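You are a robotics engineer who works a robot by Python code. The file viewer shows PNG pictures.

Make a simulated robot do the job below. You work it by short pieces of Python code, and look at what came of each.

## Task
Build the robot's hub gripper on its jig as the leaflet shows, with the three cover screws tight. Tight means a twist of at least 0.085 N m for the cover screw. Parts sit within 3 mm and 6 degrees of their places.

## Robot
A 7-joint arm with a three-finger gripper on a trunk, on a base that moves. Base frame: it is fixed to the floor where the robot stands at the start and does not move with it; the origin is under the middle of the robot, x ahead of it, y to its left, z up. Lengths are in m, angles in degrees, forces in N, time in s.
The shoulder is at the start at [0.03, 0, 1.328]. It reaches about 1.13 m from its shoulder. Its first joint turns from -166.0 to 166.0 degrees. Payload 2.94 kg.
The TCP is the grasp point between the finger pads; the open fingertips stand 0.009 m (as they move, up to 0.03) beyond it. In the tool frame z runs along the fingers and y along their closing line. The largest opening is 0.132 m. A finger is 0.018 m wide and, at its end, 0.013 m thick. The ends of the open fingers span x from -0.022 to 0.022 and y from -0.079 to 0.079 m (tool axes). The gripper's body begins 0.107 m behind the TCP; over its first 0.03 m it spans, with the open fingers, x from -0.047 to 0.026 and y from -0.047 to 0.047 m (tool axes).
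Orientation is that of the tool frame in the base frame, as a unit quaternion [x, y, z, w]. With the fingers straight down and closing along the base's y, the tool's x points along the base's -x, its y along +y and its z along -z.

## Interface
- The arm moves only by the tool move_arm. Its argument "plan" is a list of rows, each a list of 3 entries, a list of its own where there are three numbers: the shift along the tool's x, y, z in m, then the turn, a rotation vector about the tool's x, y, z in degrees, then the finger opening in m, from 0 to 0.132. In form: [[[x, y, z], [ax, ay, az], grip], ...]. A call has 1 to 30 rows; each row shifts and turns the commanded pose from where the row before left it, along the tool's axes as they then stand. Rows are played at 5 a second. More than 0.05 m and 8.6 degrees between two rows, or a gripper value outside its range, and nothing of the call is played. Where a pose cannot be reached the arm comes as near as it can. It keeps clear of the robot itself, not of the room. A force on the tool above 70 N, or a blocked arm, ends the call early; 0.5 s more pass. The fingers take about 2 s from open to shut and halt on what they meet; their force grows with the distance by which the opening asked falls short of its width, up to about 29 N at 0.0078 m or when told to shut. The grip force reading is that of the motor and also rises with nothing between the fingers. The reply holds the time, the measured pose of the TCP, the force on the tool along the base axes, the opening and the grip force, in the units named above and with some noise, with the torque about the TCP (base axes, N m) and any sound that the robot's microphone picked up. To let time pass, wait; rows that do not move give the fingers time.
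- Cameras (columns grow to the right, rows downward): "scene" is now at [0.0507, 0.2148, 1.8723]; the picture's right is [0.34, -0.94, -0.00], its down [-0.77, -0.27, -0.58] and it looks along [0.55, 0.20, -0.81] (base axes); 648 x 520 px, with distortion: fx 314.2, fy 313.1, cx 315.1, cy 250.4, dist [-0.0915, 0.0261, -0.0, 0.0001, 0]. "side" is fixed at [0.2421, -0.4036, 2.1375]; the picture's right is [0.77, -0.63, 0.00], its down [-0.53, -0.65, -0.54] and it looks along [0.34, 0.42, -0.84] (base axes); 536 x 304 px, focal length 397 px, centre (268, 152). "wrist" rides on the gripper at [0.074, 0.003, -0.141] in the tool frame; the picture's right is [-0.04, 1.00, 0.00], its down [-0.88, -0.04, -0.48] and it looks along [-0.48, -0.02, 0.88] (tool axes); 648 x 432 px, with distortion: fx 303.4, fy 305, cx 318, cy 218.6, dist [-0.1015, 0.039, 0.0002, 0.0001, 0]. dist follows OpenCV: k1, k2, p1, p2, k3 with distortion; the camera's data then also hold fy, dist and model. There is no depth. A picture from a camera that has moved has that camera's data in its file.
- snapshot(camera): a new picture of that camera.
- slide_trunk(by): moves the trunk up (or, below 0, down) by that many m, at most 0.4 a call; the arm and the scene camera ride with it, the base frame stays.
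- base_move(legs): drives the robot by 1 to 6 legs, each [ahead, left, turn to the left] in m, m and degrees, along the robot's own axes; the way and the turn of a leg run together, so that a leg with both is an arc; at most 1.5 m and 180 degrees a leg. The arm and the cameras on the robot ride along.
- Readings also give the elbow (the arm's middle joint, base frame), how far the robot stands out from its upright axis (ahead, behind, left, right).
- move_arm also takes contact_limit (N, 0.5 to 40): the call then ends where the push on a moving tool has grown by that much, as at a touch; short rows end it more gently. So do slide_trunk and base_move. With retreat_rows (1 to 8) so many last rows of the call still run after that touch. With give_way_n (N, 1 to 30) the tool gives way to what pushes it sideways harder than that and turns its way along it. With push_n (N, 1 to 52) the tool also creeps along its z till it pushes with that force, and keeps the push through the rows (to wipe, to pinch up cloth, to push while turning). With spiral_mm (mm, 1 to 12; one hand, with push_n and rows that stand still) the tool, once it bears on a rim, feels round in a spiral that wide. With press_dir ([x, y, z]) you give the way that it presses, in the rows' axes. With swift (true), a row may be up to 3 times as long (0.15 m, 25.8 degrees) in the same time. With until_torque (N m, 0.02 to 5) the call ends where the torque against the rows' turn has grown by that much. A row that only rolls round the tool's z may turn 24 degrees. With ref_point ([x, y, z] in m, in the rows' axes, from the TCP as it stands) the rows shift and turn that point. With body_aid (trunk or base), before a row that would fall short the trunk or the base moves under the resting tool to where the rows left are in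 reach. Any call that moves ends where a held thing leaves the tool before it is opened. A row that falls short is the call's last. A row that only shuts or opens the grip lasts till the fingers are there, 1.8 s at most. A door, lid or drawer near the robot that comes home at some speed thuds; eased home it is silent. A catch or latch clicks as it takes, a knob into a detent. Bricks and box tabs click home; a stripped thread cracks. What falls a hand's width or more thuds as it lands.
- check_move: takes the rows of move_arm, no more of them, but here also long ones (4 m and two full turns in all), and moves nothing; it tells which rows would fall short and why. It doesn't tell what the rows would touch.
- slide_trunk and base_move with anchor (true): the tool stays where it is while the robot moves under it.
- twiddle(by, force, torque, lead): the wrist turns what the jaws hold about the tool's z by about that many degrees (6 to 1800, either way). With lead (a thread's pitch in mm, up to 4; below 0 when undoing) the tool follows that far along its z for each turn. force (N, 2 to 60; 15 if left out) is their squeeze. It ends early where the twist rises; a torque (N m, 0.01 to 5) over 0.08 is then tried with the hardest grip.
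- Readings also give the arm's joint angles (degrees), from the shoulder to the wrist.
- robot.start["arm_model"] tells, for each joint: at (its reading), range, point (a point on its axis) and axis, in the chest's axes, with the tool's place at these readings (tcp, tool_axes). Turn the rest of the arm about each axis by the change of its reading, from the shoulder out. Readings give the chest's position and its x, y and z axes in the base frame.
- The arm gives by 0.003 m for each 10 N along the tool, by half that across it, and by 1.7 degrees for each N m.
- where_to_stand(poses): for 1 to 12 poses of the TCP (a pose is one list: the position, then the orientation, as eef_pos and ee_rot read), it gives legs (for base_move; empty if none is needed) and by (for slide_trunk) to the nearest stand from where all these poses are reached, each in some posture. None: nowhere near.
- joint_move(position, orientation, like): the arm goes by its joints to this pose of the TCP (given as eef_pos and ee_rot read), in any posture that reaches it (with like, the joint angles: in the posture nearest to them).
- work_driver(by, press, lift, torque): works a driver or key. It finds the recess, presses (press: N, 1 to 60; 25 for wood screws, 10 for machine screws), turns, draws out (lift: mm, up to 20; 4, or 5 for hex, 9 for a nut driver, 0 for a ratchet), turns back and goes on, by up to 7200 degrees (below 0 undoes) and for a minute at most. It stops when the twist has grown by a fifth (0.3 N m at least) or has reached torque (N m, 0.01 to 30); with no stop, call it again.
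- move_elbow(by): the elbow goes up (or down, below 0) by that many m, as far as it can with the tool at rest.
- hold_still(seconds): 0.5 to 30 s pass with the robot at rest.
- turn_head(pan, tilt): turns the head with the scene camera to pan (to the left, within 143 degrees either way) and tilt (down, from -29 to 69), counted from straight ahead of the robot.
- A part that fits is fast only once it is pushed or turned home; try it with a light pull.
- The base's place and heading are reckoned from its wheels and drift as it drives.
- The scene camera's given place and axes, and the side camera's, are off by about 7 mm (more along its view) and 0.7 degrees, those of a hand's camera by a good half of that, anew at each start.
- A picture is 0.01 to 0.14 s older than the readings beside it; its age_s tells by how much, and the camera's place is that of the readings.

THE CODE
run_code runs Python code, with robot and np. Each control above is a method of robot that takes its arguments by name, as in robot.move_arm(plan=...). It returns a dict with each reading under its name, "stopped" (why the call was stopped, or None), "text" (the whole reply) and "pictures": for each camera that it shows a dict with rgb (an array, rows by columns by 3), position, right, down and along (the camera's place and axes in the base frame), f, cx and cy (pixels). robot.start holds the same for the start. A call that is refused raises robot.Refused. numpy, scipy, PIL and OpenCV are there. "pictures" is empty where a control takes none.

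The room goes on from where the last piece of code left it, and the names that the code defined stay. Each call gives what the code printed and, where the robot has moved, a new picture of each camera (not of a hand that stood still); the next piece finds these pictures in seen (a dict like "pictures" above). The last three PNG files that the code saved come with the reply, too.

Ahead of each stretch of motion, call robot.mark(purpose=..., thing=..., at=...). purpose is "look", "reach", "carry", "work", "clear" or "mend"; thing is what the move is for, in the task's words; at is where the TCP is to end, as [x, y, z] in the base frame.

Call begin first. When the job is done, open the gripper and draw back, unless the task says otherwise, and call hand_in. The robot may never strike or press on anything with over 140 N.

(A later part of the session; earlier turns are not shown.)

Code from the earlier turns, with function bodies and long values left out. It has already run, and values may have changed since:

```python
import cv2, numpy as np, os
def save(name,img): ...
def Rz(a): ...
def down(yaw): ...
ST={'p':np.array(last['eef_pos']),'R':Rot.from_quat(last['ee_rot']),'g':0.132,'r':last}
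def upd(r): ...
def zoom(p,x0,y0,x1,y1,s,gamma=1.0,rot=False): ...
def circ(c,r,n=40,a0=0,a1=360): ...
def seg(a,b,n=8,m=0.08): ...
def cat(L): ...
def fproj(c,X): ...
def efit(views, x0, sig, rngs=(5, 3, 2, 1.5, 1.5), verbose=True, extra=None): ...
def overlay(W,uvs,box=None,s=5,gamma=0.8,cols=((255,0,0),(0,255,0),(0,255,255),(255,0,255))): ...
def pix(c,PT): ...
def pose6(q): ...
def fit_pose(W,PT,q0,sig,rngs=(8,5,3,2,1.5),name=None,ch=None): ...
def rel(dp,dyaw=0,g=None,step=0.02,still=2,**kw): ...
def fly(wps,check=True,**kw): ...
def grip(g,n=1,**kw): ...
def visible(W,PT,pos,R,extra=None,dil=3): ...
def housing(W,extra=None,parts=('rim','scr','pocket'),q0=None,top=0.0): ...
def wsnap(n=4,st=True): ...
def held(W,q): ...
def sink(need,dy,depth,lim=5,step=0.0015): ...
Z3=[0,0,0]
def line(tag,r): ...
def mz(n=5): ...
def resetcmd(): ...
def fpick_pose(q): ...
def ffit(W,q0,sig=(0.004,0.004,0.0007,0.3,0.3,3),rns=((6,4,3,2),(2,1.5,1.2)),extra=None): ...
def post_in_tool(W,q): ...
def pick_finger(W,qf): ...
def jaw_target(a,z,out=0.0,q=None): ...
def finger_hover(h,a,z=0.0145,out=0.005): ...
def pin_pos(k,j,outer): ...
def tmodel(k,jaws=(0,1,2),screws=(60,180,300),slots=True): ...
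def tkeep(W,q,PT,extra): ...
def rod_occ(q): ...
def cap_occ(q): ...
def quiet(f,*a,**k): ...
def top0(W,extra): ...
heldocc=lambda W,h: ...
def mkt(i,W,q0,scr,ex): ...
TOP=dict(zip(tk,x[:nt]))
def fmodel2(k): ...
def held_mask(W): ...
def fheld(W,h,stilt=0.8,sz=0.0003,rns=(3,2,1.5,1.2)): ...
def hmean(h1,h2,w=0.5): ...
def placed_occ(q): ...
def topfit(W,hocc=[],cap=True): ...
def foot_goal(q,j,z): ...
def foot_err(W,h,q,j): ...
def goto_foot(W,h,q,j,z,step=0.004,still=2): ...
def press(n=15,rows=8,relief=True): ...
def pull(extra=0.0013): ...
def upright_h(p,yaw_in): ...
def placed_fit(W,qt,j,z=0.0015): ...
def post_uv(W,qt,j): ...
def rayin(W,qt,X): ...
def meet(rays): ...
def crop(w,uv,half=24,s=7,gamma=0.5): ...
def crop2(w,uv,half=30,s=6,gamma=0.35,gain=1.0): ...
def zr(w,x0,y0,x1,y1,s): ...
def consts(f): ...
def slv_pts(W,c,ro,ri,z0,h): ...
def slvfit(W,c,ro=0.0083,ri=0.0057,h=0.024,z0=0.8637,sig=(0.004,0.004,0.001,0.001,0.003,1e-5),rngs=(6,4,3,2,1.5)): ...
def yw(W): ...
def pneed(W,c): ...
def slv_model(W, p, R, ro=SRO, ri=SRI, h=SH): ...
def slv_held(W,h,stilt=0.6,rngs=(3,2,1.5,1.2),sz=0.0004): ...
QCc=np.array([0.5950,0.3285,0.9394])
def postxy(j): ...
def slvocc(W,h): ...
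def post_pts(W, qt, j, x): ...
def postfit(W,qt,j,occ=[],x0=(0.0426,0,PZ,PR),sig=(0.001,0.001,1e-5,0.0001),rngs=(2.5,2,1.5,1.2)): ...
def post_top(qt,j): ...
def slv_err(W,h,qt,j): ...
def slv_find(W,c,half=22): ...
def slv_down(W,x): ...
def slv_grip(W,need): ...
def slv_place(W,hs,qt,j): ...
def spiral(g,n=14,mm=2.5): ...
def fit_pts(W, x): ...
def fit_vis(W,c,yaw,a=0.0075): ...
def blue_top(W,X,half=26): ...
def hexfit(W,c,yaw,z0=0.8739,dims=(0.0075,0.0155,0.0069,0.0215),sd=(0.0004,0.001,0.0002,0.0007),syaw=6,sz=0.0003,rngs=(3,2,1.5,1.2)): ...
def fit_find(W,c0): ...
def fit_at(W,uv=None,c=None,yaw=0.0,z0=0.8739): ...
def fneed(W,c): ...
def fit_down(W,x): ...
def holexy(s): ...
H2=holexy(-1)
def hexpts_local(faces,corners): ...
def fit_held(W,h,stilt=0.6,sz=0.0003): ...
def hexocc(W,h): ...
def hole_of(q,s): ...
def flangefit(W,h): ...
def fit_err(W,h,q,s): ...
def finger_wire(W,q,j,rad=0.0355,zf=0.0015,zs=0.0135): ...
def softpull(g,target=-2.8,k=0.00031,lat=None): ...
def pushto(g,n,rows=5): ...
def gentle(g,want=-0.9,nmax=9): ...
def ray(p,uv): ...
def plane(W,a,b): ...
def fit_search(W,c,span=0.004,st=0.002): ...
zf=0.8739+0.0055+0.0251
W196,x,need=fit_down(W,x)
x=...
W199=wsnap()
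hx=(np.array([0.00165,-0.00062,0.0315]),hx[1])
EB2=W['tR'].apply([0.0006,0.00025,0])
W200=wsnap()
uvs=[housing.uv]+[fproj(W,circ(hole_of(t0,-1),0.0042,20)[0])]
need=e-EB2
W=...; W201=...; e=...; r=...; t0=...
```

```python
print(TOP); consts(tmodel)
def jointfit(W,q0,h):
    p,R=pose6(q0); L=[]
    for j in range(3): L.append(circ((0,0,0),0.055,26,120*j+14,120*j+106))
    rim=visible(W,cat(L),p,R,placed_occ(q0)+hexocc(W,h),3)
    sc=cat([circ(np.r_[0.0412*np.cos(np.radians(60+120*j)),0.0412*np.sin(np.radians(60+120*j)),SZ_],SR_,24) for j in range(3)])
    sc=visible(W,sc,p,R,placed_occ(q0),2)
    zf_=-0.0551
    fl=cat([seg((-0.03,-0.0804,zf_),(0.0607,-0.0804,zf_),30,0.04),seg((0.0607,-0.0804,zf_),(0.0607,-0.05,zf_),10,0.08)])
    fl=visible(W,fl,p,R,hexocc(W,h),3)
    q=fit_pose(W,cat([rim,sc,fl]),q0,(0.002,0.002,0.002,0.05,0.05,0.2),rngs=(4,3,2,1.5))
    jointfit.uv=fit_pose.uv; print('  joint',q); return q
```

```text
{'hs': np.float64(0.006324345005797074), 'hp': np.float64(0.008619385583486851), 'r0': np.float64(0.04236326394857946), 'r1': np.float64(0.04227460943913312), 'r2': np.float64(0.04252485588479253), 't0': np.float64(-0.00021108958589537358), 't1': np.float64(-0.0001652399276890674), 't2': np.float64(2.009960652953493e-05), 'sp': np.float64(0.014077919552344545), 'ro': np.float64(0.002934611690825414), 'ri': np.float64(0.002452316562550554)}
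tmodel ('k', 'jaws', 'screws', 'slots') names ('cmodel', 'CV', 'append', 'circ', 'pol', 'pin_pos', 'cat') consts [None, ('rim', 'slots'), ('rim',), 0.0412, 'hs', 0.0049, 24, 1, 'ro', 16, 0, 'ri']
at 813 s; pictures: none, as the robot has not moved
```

```python
SZ_=TOP['hs']; SR_=0.0049
q199=jointfit(W199,flangefit(W199,hx),hx)
# the hole itself, fitted directly in W199 at the flange's height
hz=hole_of(q199,-1)
def fnh(x): return pix(W199,circ((x[0],x[1],hz[2]),x[2],32))
xh=efit([(W199,fnh)],np.r_[hz[:2],0.0042],(0.002,0.002,0.0003),(3,2,1.5)); print('hole direct - model',(xh[:2]-hz[:2])*1000,xh[2])
p_,R_=pose6(q199); HL=R_.inv().apply(np.r_[xh[:2],hz[2]]-p_); print(HL)
def err2(W,q,h):
    p_,R_=pose6(q); b=W['tp']+W['tR'].apply(h[0]+h[1].apply([0,0,-0.006])); b[2]+=0.006
    e=p_+R_.apply(HL)-b; print('  hole - foot',np.round(e*1000,2),'in tool',np.round(W['tR'].inv().apply(e)*1000,2)); return e
def q_from(W,Wp,qp):
    q=qp.copy(); best=None
    g=cv2.GaussianBlur(W['rgb'].astype(np.float32),(0,0),0.6); gm=np.sqrt((cv2.Sobel(g,cv2.CV_32F,1,0)**2+cv2.Sobel(g,cv2.CV_32F,0,1)**2).sum(2))
    for q0 in (qp,np.r_[flangefit(W,hx)[:3],qp[3:]]):
        q=quiet(jointfit,W,q0,hx); uu=jointfit.uv; s=np.mean(np.sqrt(gm[np.round(uu[:,1]).astype(int),np.round(uu[:,0]).astype(int)]))
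        if best is None or s>best[0]: best=(s,q)
    return jointfit(W,np.r_[best[1][:3],qp[3:]],hx)
err2(W199,q199,hx)
q200=q_from(W200,W199,q199); err2(W200,q200,hx)
p_,R_=pose6(q200)
save('a.png',overlay(W200,[jointfit.uv,fproj(W200,circ(p_+R_.apply(HL),0.0042,20)[0])],box=(150,0,450,230),s=4,gamma=0.6))
q201=q_from(W201,W199,q199); e=err2(W201,q201,hx)
```

```text
edges 127 of 127 median |res| 0.18 px
  joint [ 0.5973  0.3301  0.9402  0.3189 -0.0148  1.4287]
   edges 32 of 32 median |res| 0.13 px
hole direct - model [-0.2184  0.076 ] 0.0038692999055821775
[-0.0466 -0.0664 -0.0551]
  hole - foot [  2.37   4.21 -34.03] in tool [ 4.27 -2.63 34.  ]
   edges 123 of 123 median |res| 0.20 px
  joint [ 0.5962  0.3308  0.9392  0.2798 -0.0116  1.3848]
  hole - foot [  0.78   0.26 -11.17] in tool [ 0.85  0.11 11.17]
   edges 123 of 123 median |res| 0.20 px
  joint [ 0.5972  0.3289  0.9394  0.2707 -0.0327  1.4362]
  hole - foot [ 0.04 -0.04 -6.2 ] in tool [0.02 0.01 6.2 ]
at 813 s; pictures: a.png
```

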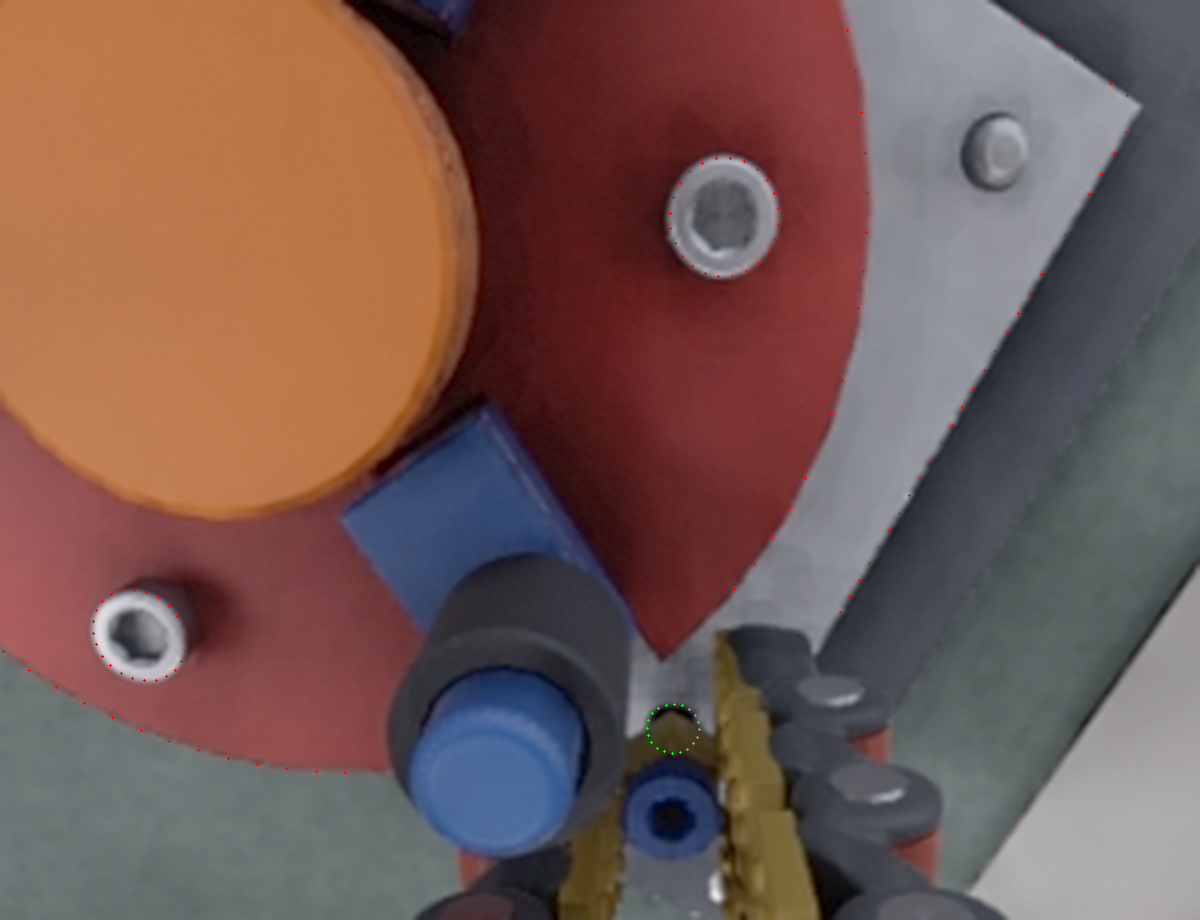

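```python
robot.mark(purpose='work',thing='fitting',at=[H2[0],H2[1],0.915])
r=robot.move_arm(plan=[[[-0.0003,-0.0001,0],Z3,0.003]]*2+[[Z3,Z3,0.003]]*8,push_n=12); upd(r); line('press',r)
print([l for l in r['text'].splitlines() if 'heard' in l or 'mean' in l]); resetcmd()
W202=wsnap(); W=W202
q202=q_from(W,W201,q201); e=err2(W,q202,hx)
save('b.png',zoom(W,270,140,370,240,9,0.5))
```

```text
press t 814.8 p [0.5506, 0.2633, 0.918] yaw -148.5 F [-0.2, 1.2, 12.6] M [-0.01, 0.07, 0.05] w 0.0138 gf 26.4 None 
['mean force: [-0.32, 1.54, 11.55]', 'heard: snap']
  tcp [0.5504 0.2613 0.9167] (read [0.5506 0.2633 0.918 ] ) ypr [-148.31   -0.04   -0.41] F [-0.9, 1.5, 13.3] w 0.0138
  meas-cmd [-0.1959 -1.9666 -1.273 ] [0.1737 0.0045 0.2197]
   edges 119 of 119 median |res| 0.20 px
  joint [ 0.5963  0.3299  0.9403  0.2419 -0.0093  1.5077]
  hole - foot [-0.03  0.1  -0.34] in tool [ 0.03 -0.1   0.34]
at 815 s; pictures: scene, wrist, side, b.png
```

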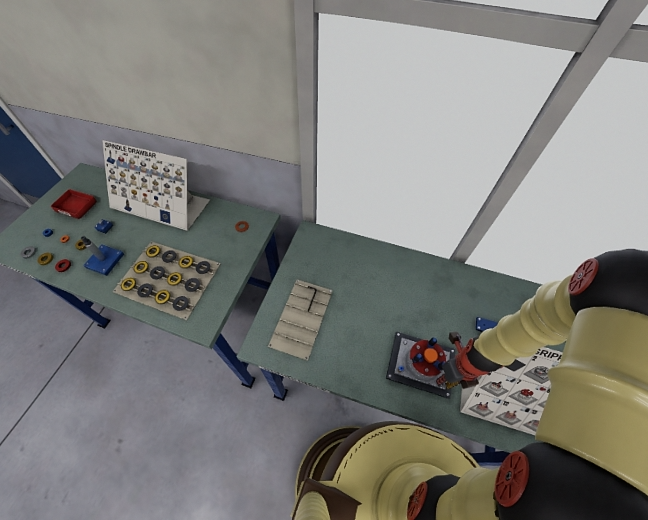

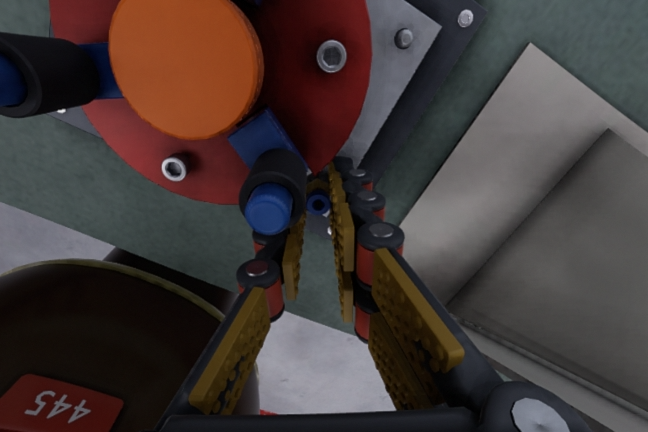

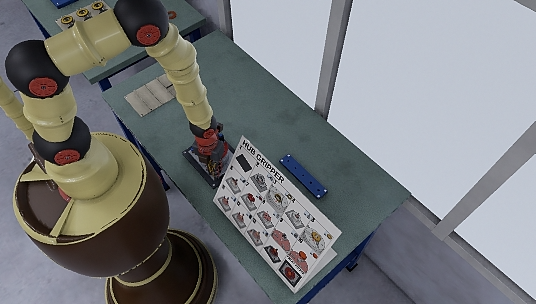

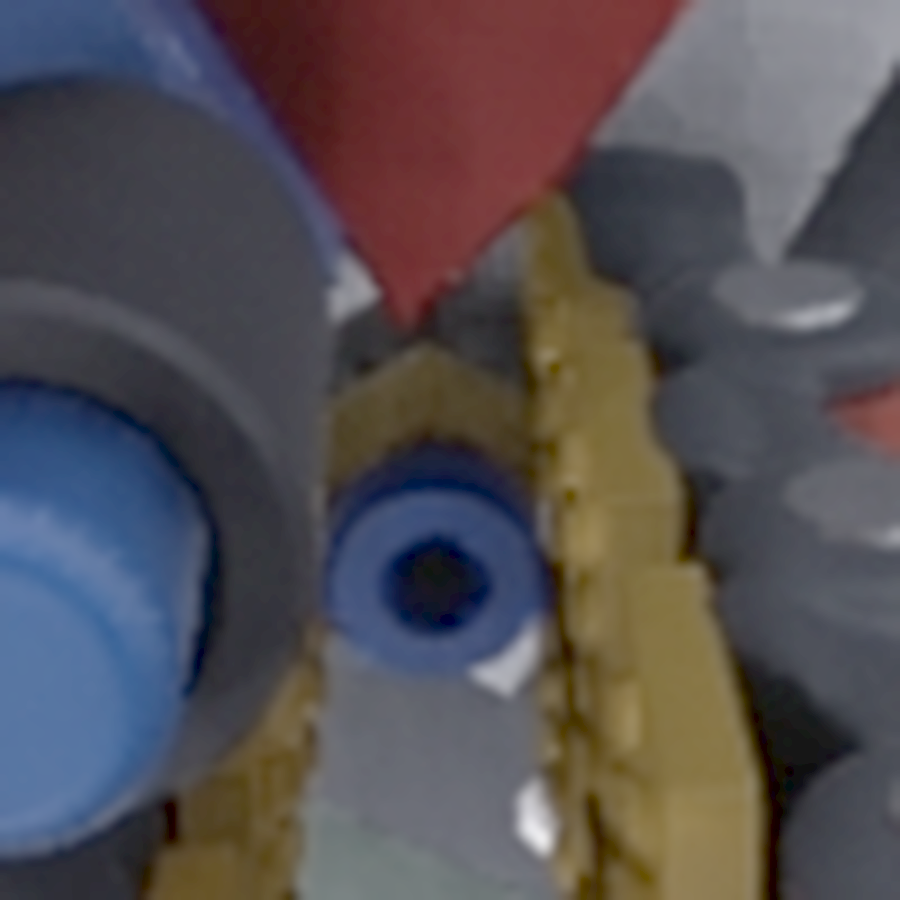

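```python
ok=gentle(0.003,want=-0.8,nmax=9); print('holds',ok)
```

```text
up 3.19 [-0.97  0.54  4.68] [0.5507, 0.2633, 0.918] []
  up 0.86 [0.75 0.6  0.02] [0.551, 0.2632, 0.9178] ['heard: pop']
holds False
at 818 s; pictures: scene, wrist, side
```

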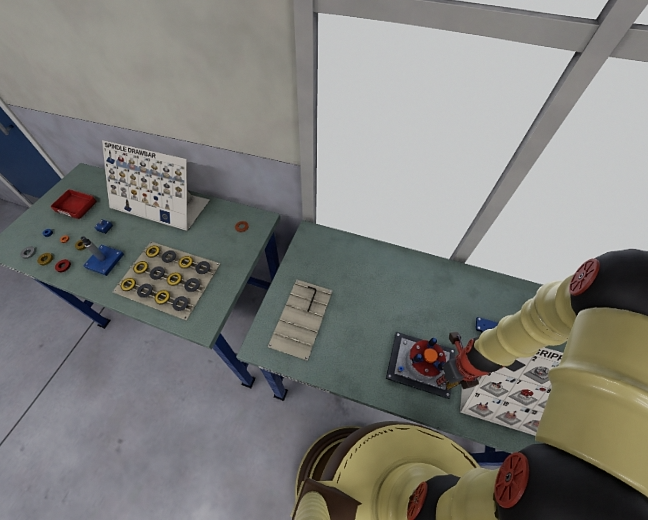

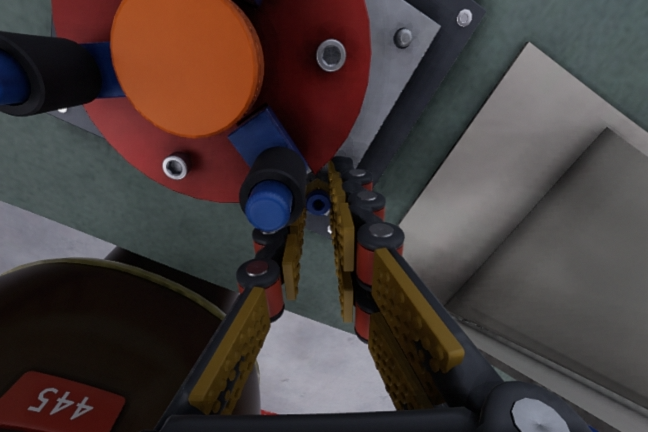

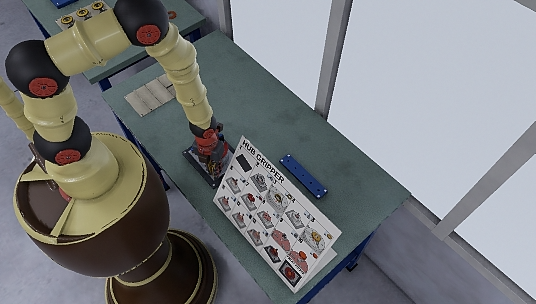

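```python
robot.mark(purpose='mend',thing='fitting',at=[H2[0],H2[1],0.917])
_=quiet(wsnap)
r=rel([0.0,0.0,0.0072],0,step=0.003,still=2)
W203=wsnap(); W=W203
q203=q_from(W,W201,q201); e=err2(W,q203,hx)
need=e.copy(); need[2]=0
r=sink(need*0.8,0,-e[2]+0.002,lim=3,step=0.0012)
W204=wsnap(); W=W204
q204=q_from(W,W203,q203); e=err2(W,q204,hx)
if e[2]>-0.0066 and np.linalg.norm(e[:2])<0.0008:
    robot.mark(purpose='work',thing='fitting',at=[H2[0],H2[1],0.917])
    h=pushto(0.003,13,rows=8)
    W205=wsnap(); W=W205
    q205=q_from(W,W204,q204); e=err2(W,q205,hx)
    print(mz(6))
```

```text
t 819.3 p [0.5512, 0.2629, 0.9232] ypr [-148.57   -0.01   -0.47] F [0.8, 0.8, -0.1] M [-0.01, 0.0, -0.02] w 0.0138 gf 26.5 J [13.2, 10.5, 56.4, 107.3, -3.9, 5.5, 139.1] stop: None
   > mean force: [-0.25, -0.13, -0.31]
   > joints allow a turn about the tool's z of: [30.0, -360.0]
  tcp [0.5507 0.2611 0.9241] (read [0.5513 0.2629 0.9231] ) ypr [-148.39   -0.14   -0.43] F [0.5, -0.5, -1.1] w 0.0138
  meas-cmd [-0.2977 -2.15   -0.872 ] [ 0.0064 -0.0189  0.1763]
   edges 123 of 123 median |res| 0.19 px
  joint [ 0.5969  0.3295  0.9407  0.2352 -0.0485  1.4761]
  hole - foot [ 0.16  0.02 -7.33] in tool [0.17 0.01 7.33]
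t 821.9 p [0.5514, 0.2626, 0.9175] ypr [-148.57   -0.01   -0.47] F [-0.3, 1.2, 2.6] M [0.01, -0.01, -0.02] w 0.0138 gf 26.4 J [13.3, 11.2, 56.8, 106.7, -4.0, 4.9, 139.2] stop: stopped in row 8: the force on the tool changed by as much as was asked; the commanded pose now lies on the row's line, as far along as the tool got
   > joints allow a turn about the tool's z of: [30.0, -360.0]
   > stopped in row 8: the force on the tool changed by as much as was asked; the commanded pose now lies on the row's line, as far along as the tool got
  tcp [0.5507 0.2614 0.9182] (read [0.5514 0.2626 0.9175] ) ypr [-148.45   -0.2    -0.41] F [0.1, 0.5, 1.7] w 0.0138
  meas-cmd [-0.4379 -1.8468  0.6546] [ 0.0297 -0.0704  0.1195]
   edges 119 of 119 median |res| 0.17 px
  joint [ 0.5969  0.33    0.9408  0.2096 -0.0571  1.4518]
  hole - foot [ 0.13  0.22 -1.29] in tool [ 0.23 -0.13  1.29]
push 13 t 824.2 p [0.552, 0.2637, 0.917] yaw -148.3 F [-1.0, 2.0, 13.9] M [0.0, 0.05, 0.06] w 0.0138 gf 26.3 None 
    [0.33, 1.51, 11.94] ['heard: snap']
  tcp [0.5505 0.2619 0.9163] (read [0.552  0.2637 0.917 ] ) ypr [-148.41   -0.17   -0.51] F [0.4, 1.2, 13.1] w 0.0138
  meas-cmd [-1.5322 -1.7959 -0.6597] [-0.0641 -0.0506 -0.0947]
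   edges 120 of 120 median |res| 0.17 px
  joint [ 0.5966  0.3303  0.94    0.1853 -0.0495  1.3716]
  hole - foot [-0.05  0.09 -0.19] in tool [ 0.   -0.11  0.19]
Mz [0.08 0.07 0.05 0.06 0.07 0.05] mean 0.063 F [ 0.3  1.5 12.6] w 0.0138 gf 27.0 t 826.5
0.06333333333333334
at 827 s; pictures: scene, wrist, side
```

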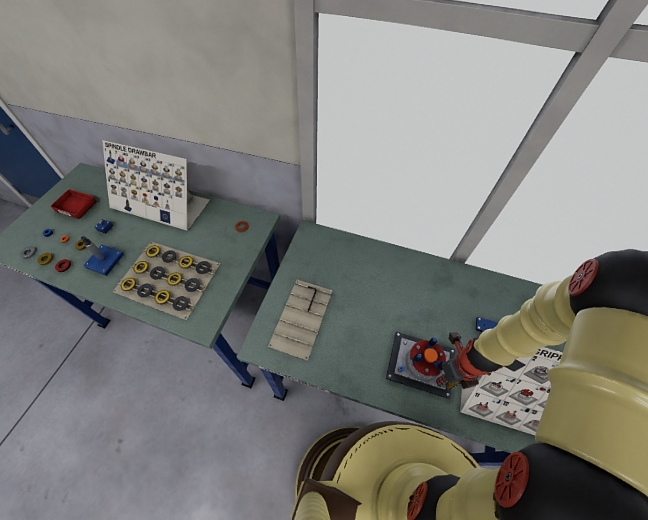

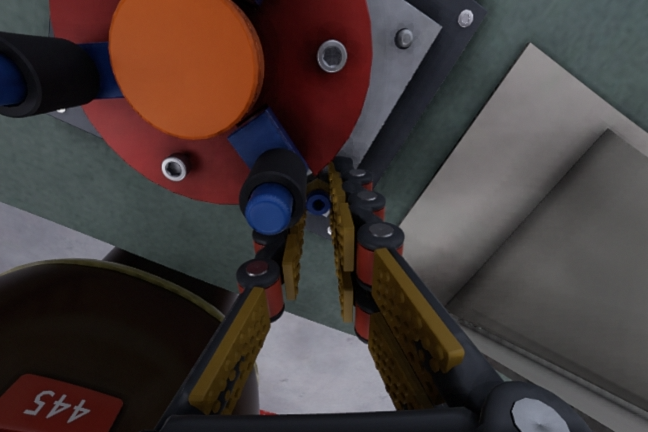

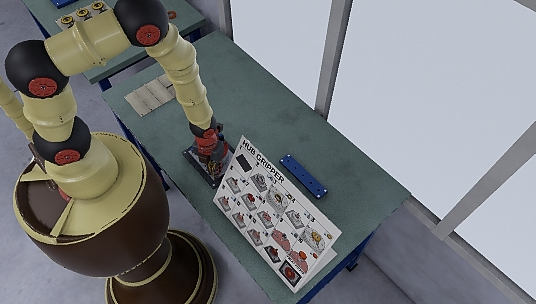

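```python
robot.mark(purpose='clear',thing='fitting',at=[0.545,0.315,1.11])
d=ST['R'].inv().apply([0.0,0.0002,0]); d[2]=-0.0015
r=robot.move_arm(plan=[[list(d),Z3,0.003],[Z3,Z3,0.003],[Z3,Z3,0.022]]); upd(r); line('open',r); resetcmd()
heard=[l for l in r['text'].splitlines() if 'heard' in l]; print(heard)
W206=wsnap(); W=W206; ST['g']=0.022
q206=q_from(W,W205,q205); p_,R_=pose6(q206); hz=p_+R_.apply(HL); print(hz,'need',fneed(W,hz)*1000)
save('a.png',zoom(W,270,140,370,240,9,0.5))
```

```text
open t 827.6 p [0.5505, 0.2616, 0.9134] yaw -148.9 F [0.0, 0.2, 0.0] M [0.04, 0.0, 0.0] w 0.0223 gf 0.0 None 
[]
  tcp [0.5489 0.2606 0.9138] (read [0.5505 0.2617 0.9138] ) ypr [-148.8    -0.07   -0.48] F [0.3, -0.3, -0.6] w 0.0223
  meas-cmd [-1.633  -0.9848  0.4343] [ 0.1028 -0.0292  0.0926]
   edges 116 of 116 median |res| 0.19 px
  joint [ 0.5959  0.3296  0.9408  0.1743 -0.0478  1.4347]
[0.551  0.2622 0.8855] need [0.2944 0.0337 0.    ]
at 829 s; pictures: scene, wrist, side, a.png
```

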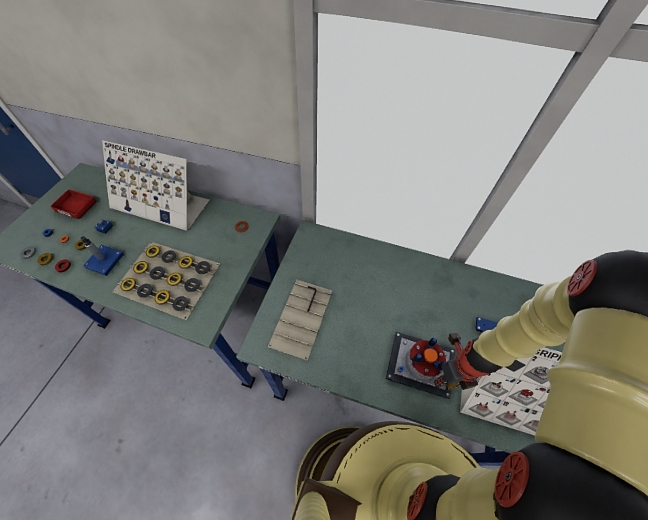

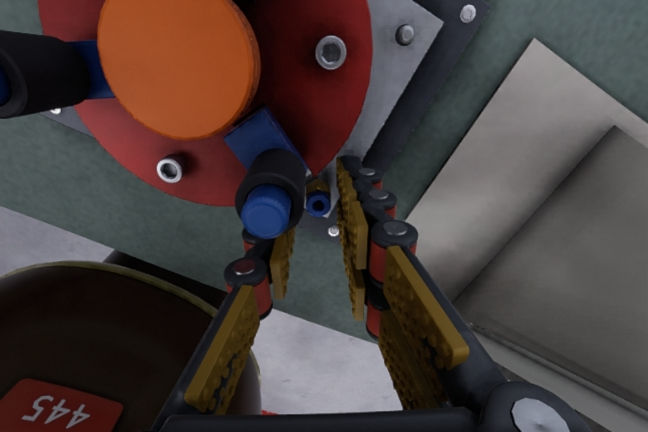

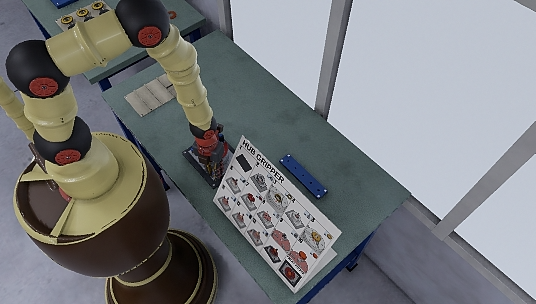

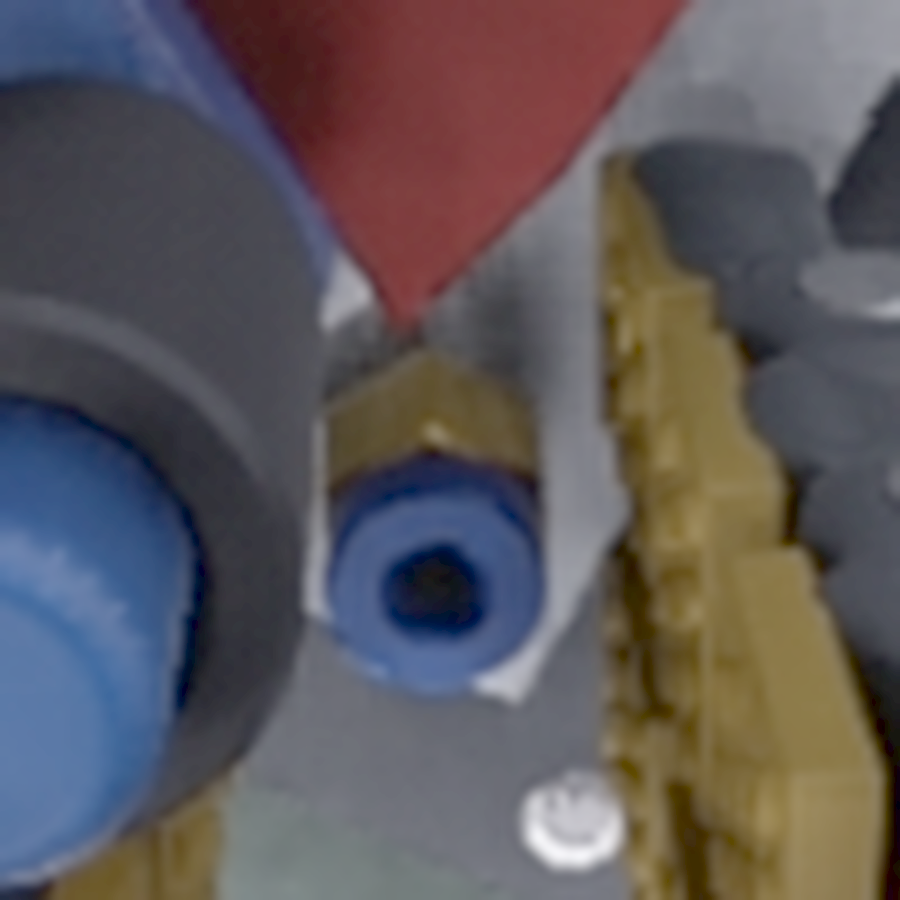

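```python
r=rel([0.0,0.0,0.024],0,g=0.022,step=0.006,still=0)
print([l for l in r['text'].splitlines() if 'heard' in l])
p=np.array(ST['p']); o=(H2-QCc[:2])/0.081*0.003
r=fly([(p+np.r_[o,0.045],ST['R'],0.022),(p+np.r_[o,0.105],ST['R'],0.024),(np.array([0.565,0.318,1.11]),down(-148.6),0.08)],rad=0.015)
print([l for l in r['text'].splitlines() if 'heard' in l])
W207=wsnap(); W=W207
qt=topfit(W,[])
save('a.png',zoom(W,200,10,440,220,5,0.7))
S=robot.snapshot(camera='scene')['pictures']['scene']; D=robot.snapshot(camera='side')['pictures']['side']
save('b.png',np.hstack([zoom(S,375,315,475,405,6,0.8),zoom(D,165,115,265,205,6,0.8)]))
```

```text
t 829.8 p [0.5509, 0.2633, 0.9374] ypr [-148.9    -0.07   -0.69] F [0.8, -0.8, -0.4] M [-0.03, -0.01, -0.02] w 0.0223 gf 0.1 J [13.1, 8.5, 55.8, 108.6, -3.5, 6.7, 139.2] stop: None
   > joints allow a turn about the tool's z of: [30.0, -360.0]
[]
11 rows
t 832.3 p [0.5628, 0.3182, 1.1099] ypr [-148.42    0.06    0.22] F [0.5, -0.7, -0.1] M [-0.02, -0.04, -0.01] w 0.0801 gf 0.1 J [4.6, -9.9, 41.0, 119.6, 0.4, 29.3, 143.5] stop: None
   > mean force: [0.1, 0.37, 0.2]
   > joints allow a turn about the tool's z of: [30.0, -310.0]
[]
  tcp [0.5616 0.3158 1.1109] (read [0.5627 0.3182 1.1099] ) ypr [-148.38    0.17    0.21] F [-0.3, 0.9, -0.3] w 0.0801
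  meas-cmd [-3.1503 -0.1978  0.7668] [0.098  0.1345 0.2234]
  top [ 0.5953  0.3306  0.9384  0.3792 -0.0052  1.5757] edges 139 vs flange [-0.3811 -0.0886 -0.3594]
at 833 s; pictures: scene, wrist, side, a.png, b.png
```

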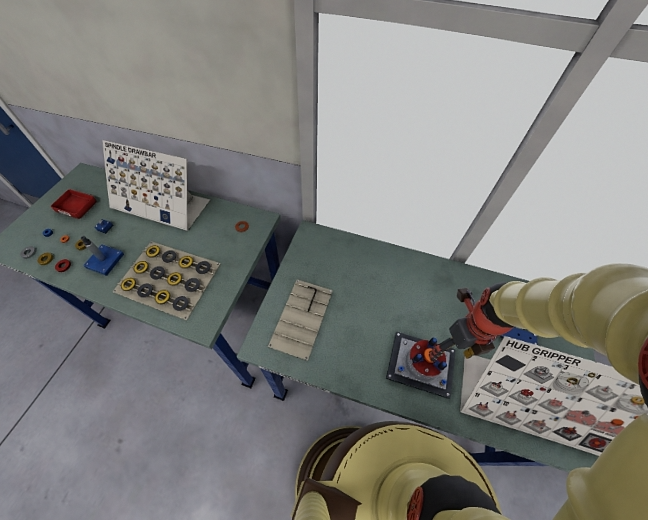

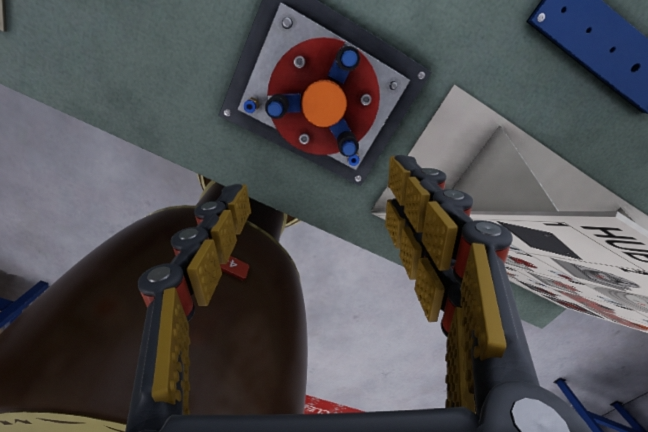

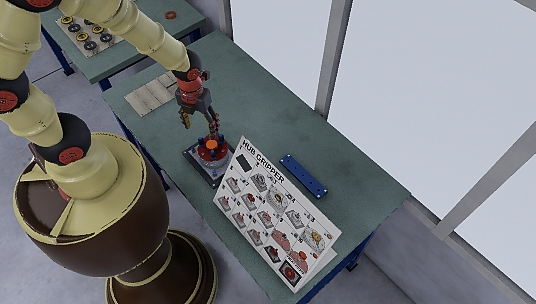

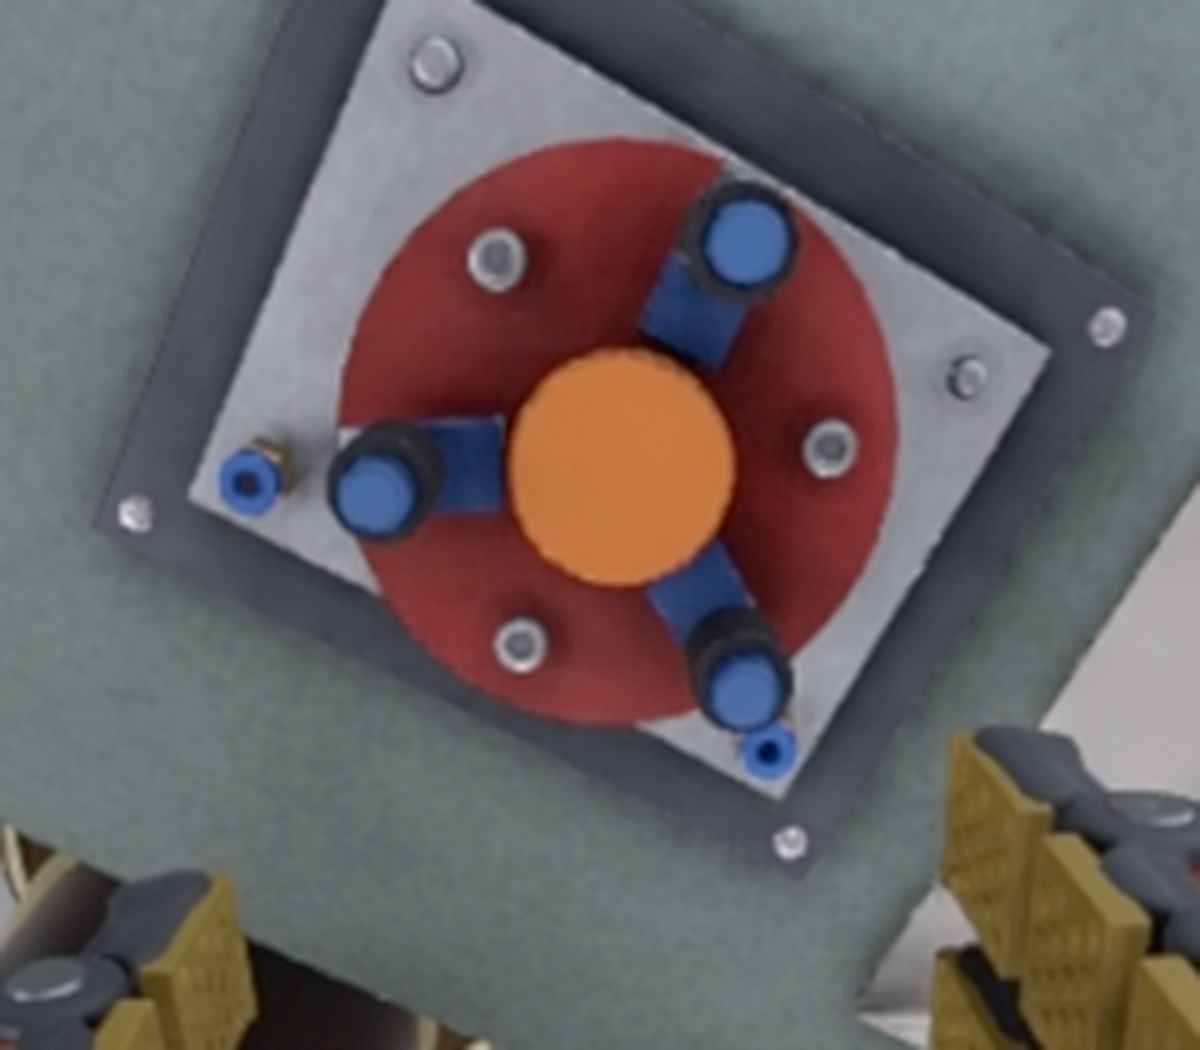

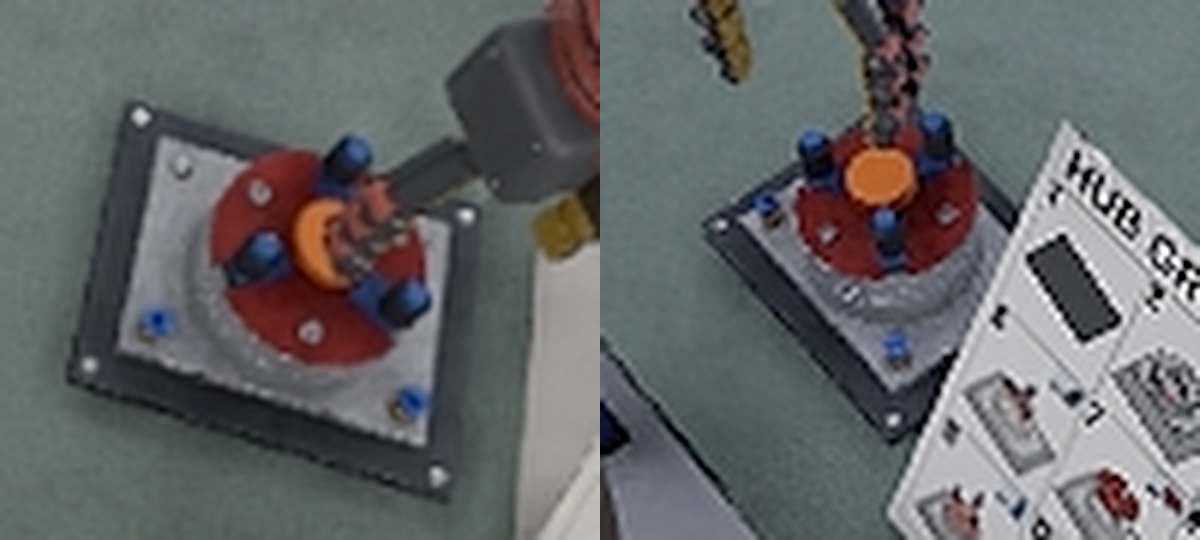

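```python
p_,R_=pose6(qt); uv=[]
def cfit_(c,r,z,a0=0,a1=360):
    def fn(x):
        P,T=circ((x[0],x[1],z),x[2],32,a0,a1); return pix(W,(p_+R_.apply(P),R_.apply(T)))
    x=quiet(efit,[(W,fn)],np.r_[c,r],(0.002,0.002,0.0003),(3,2,1.5,1.2)); uv.append(fn(x)[0]); return x
for j in range(3):
    c=Rz(120*j).apply([0.0425,0,0])[:2]; x=cfit_(c,0.0056,0.0465)
    print('post',j,'off (radial,tangential) mm',np.round(Rz(-120*j).apply(np.r_[x[:2]-c,0])[:2]*1000,1))
for s in (1,-1):
    c=np.array([-0.0464,s*0.0665]); x=cfit_(c,0.0069,-0.0551+0.0201); print('fitting',s,'off mm',np.round((x[:2]-c)*1000,1))
x=cfit_(np.zeros(2),0.020,0.025); print('cap off mm',np.round(x*1000,1))
save('a.png',overlay(W,uv,box=(220,20,430,190),s=5,gamma=0.7))
```

```text
post 0 off (radial,tangential) mm [0.3 0. ]
post 1 off (radial,tangential) mm [-0.8 -0.7]
post 2 off (radial,tangential) mm [-0.6  0.1]
fitting 1 off mm [ 0.2 -0.1]
fitting -1 off mm [-0.2 -0.7]
cap off mm [ 0.2 -0.3 20.5]
at 833 s; pictures: a.png
```

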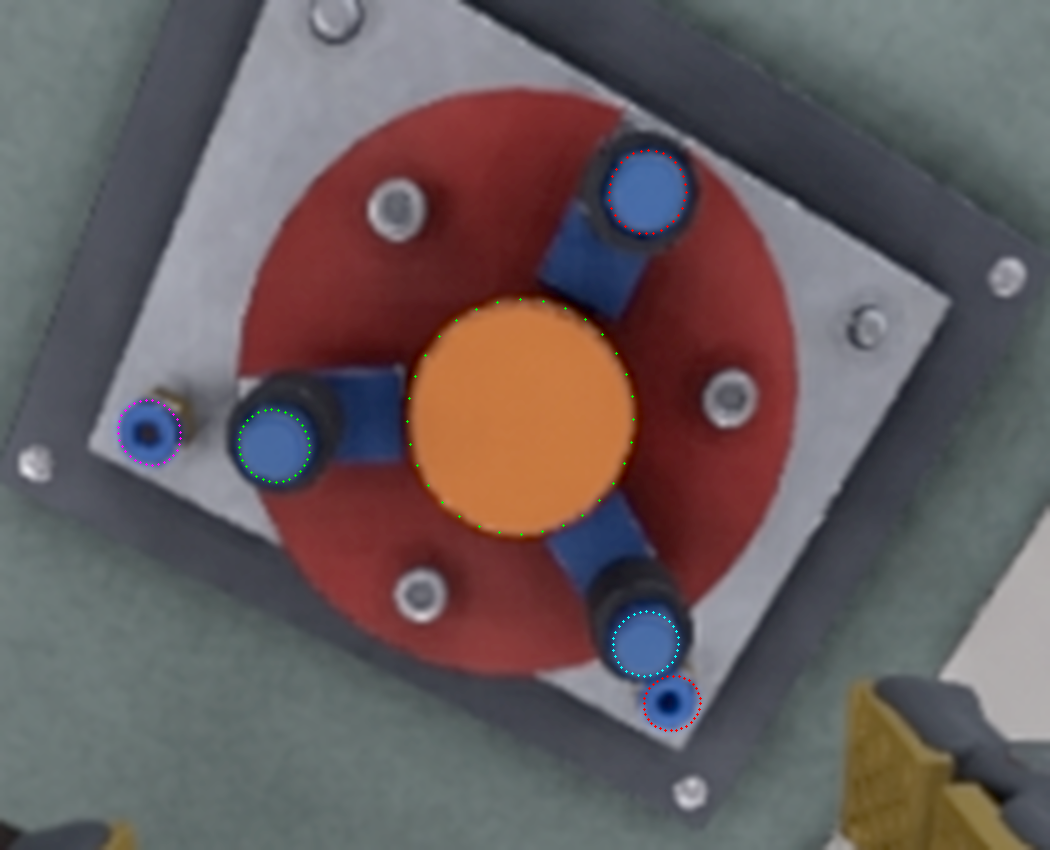

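Request:
hand_in()

```text
Handed in.
```

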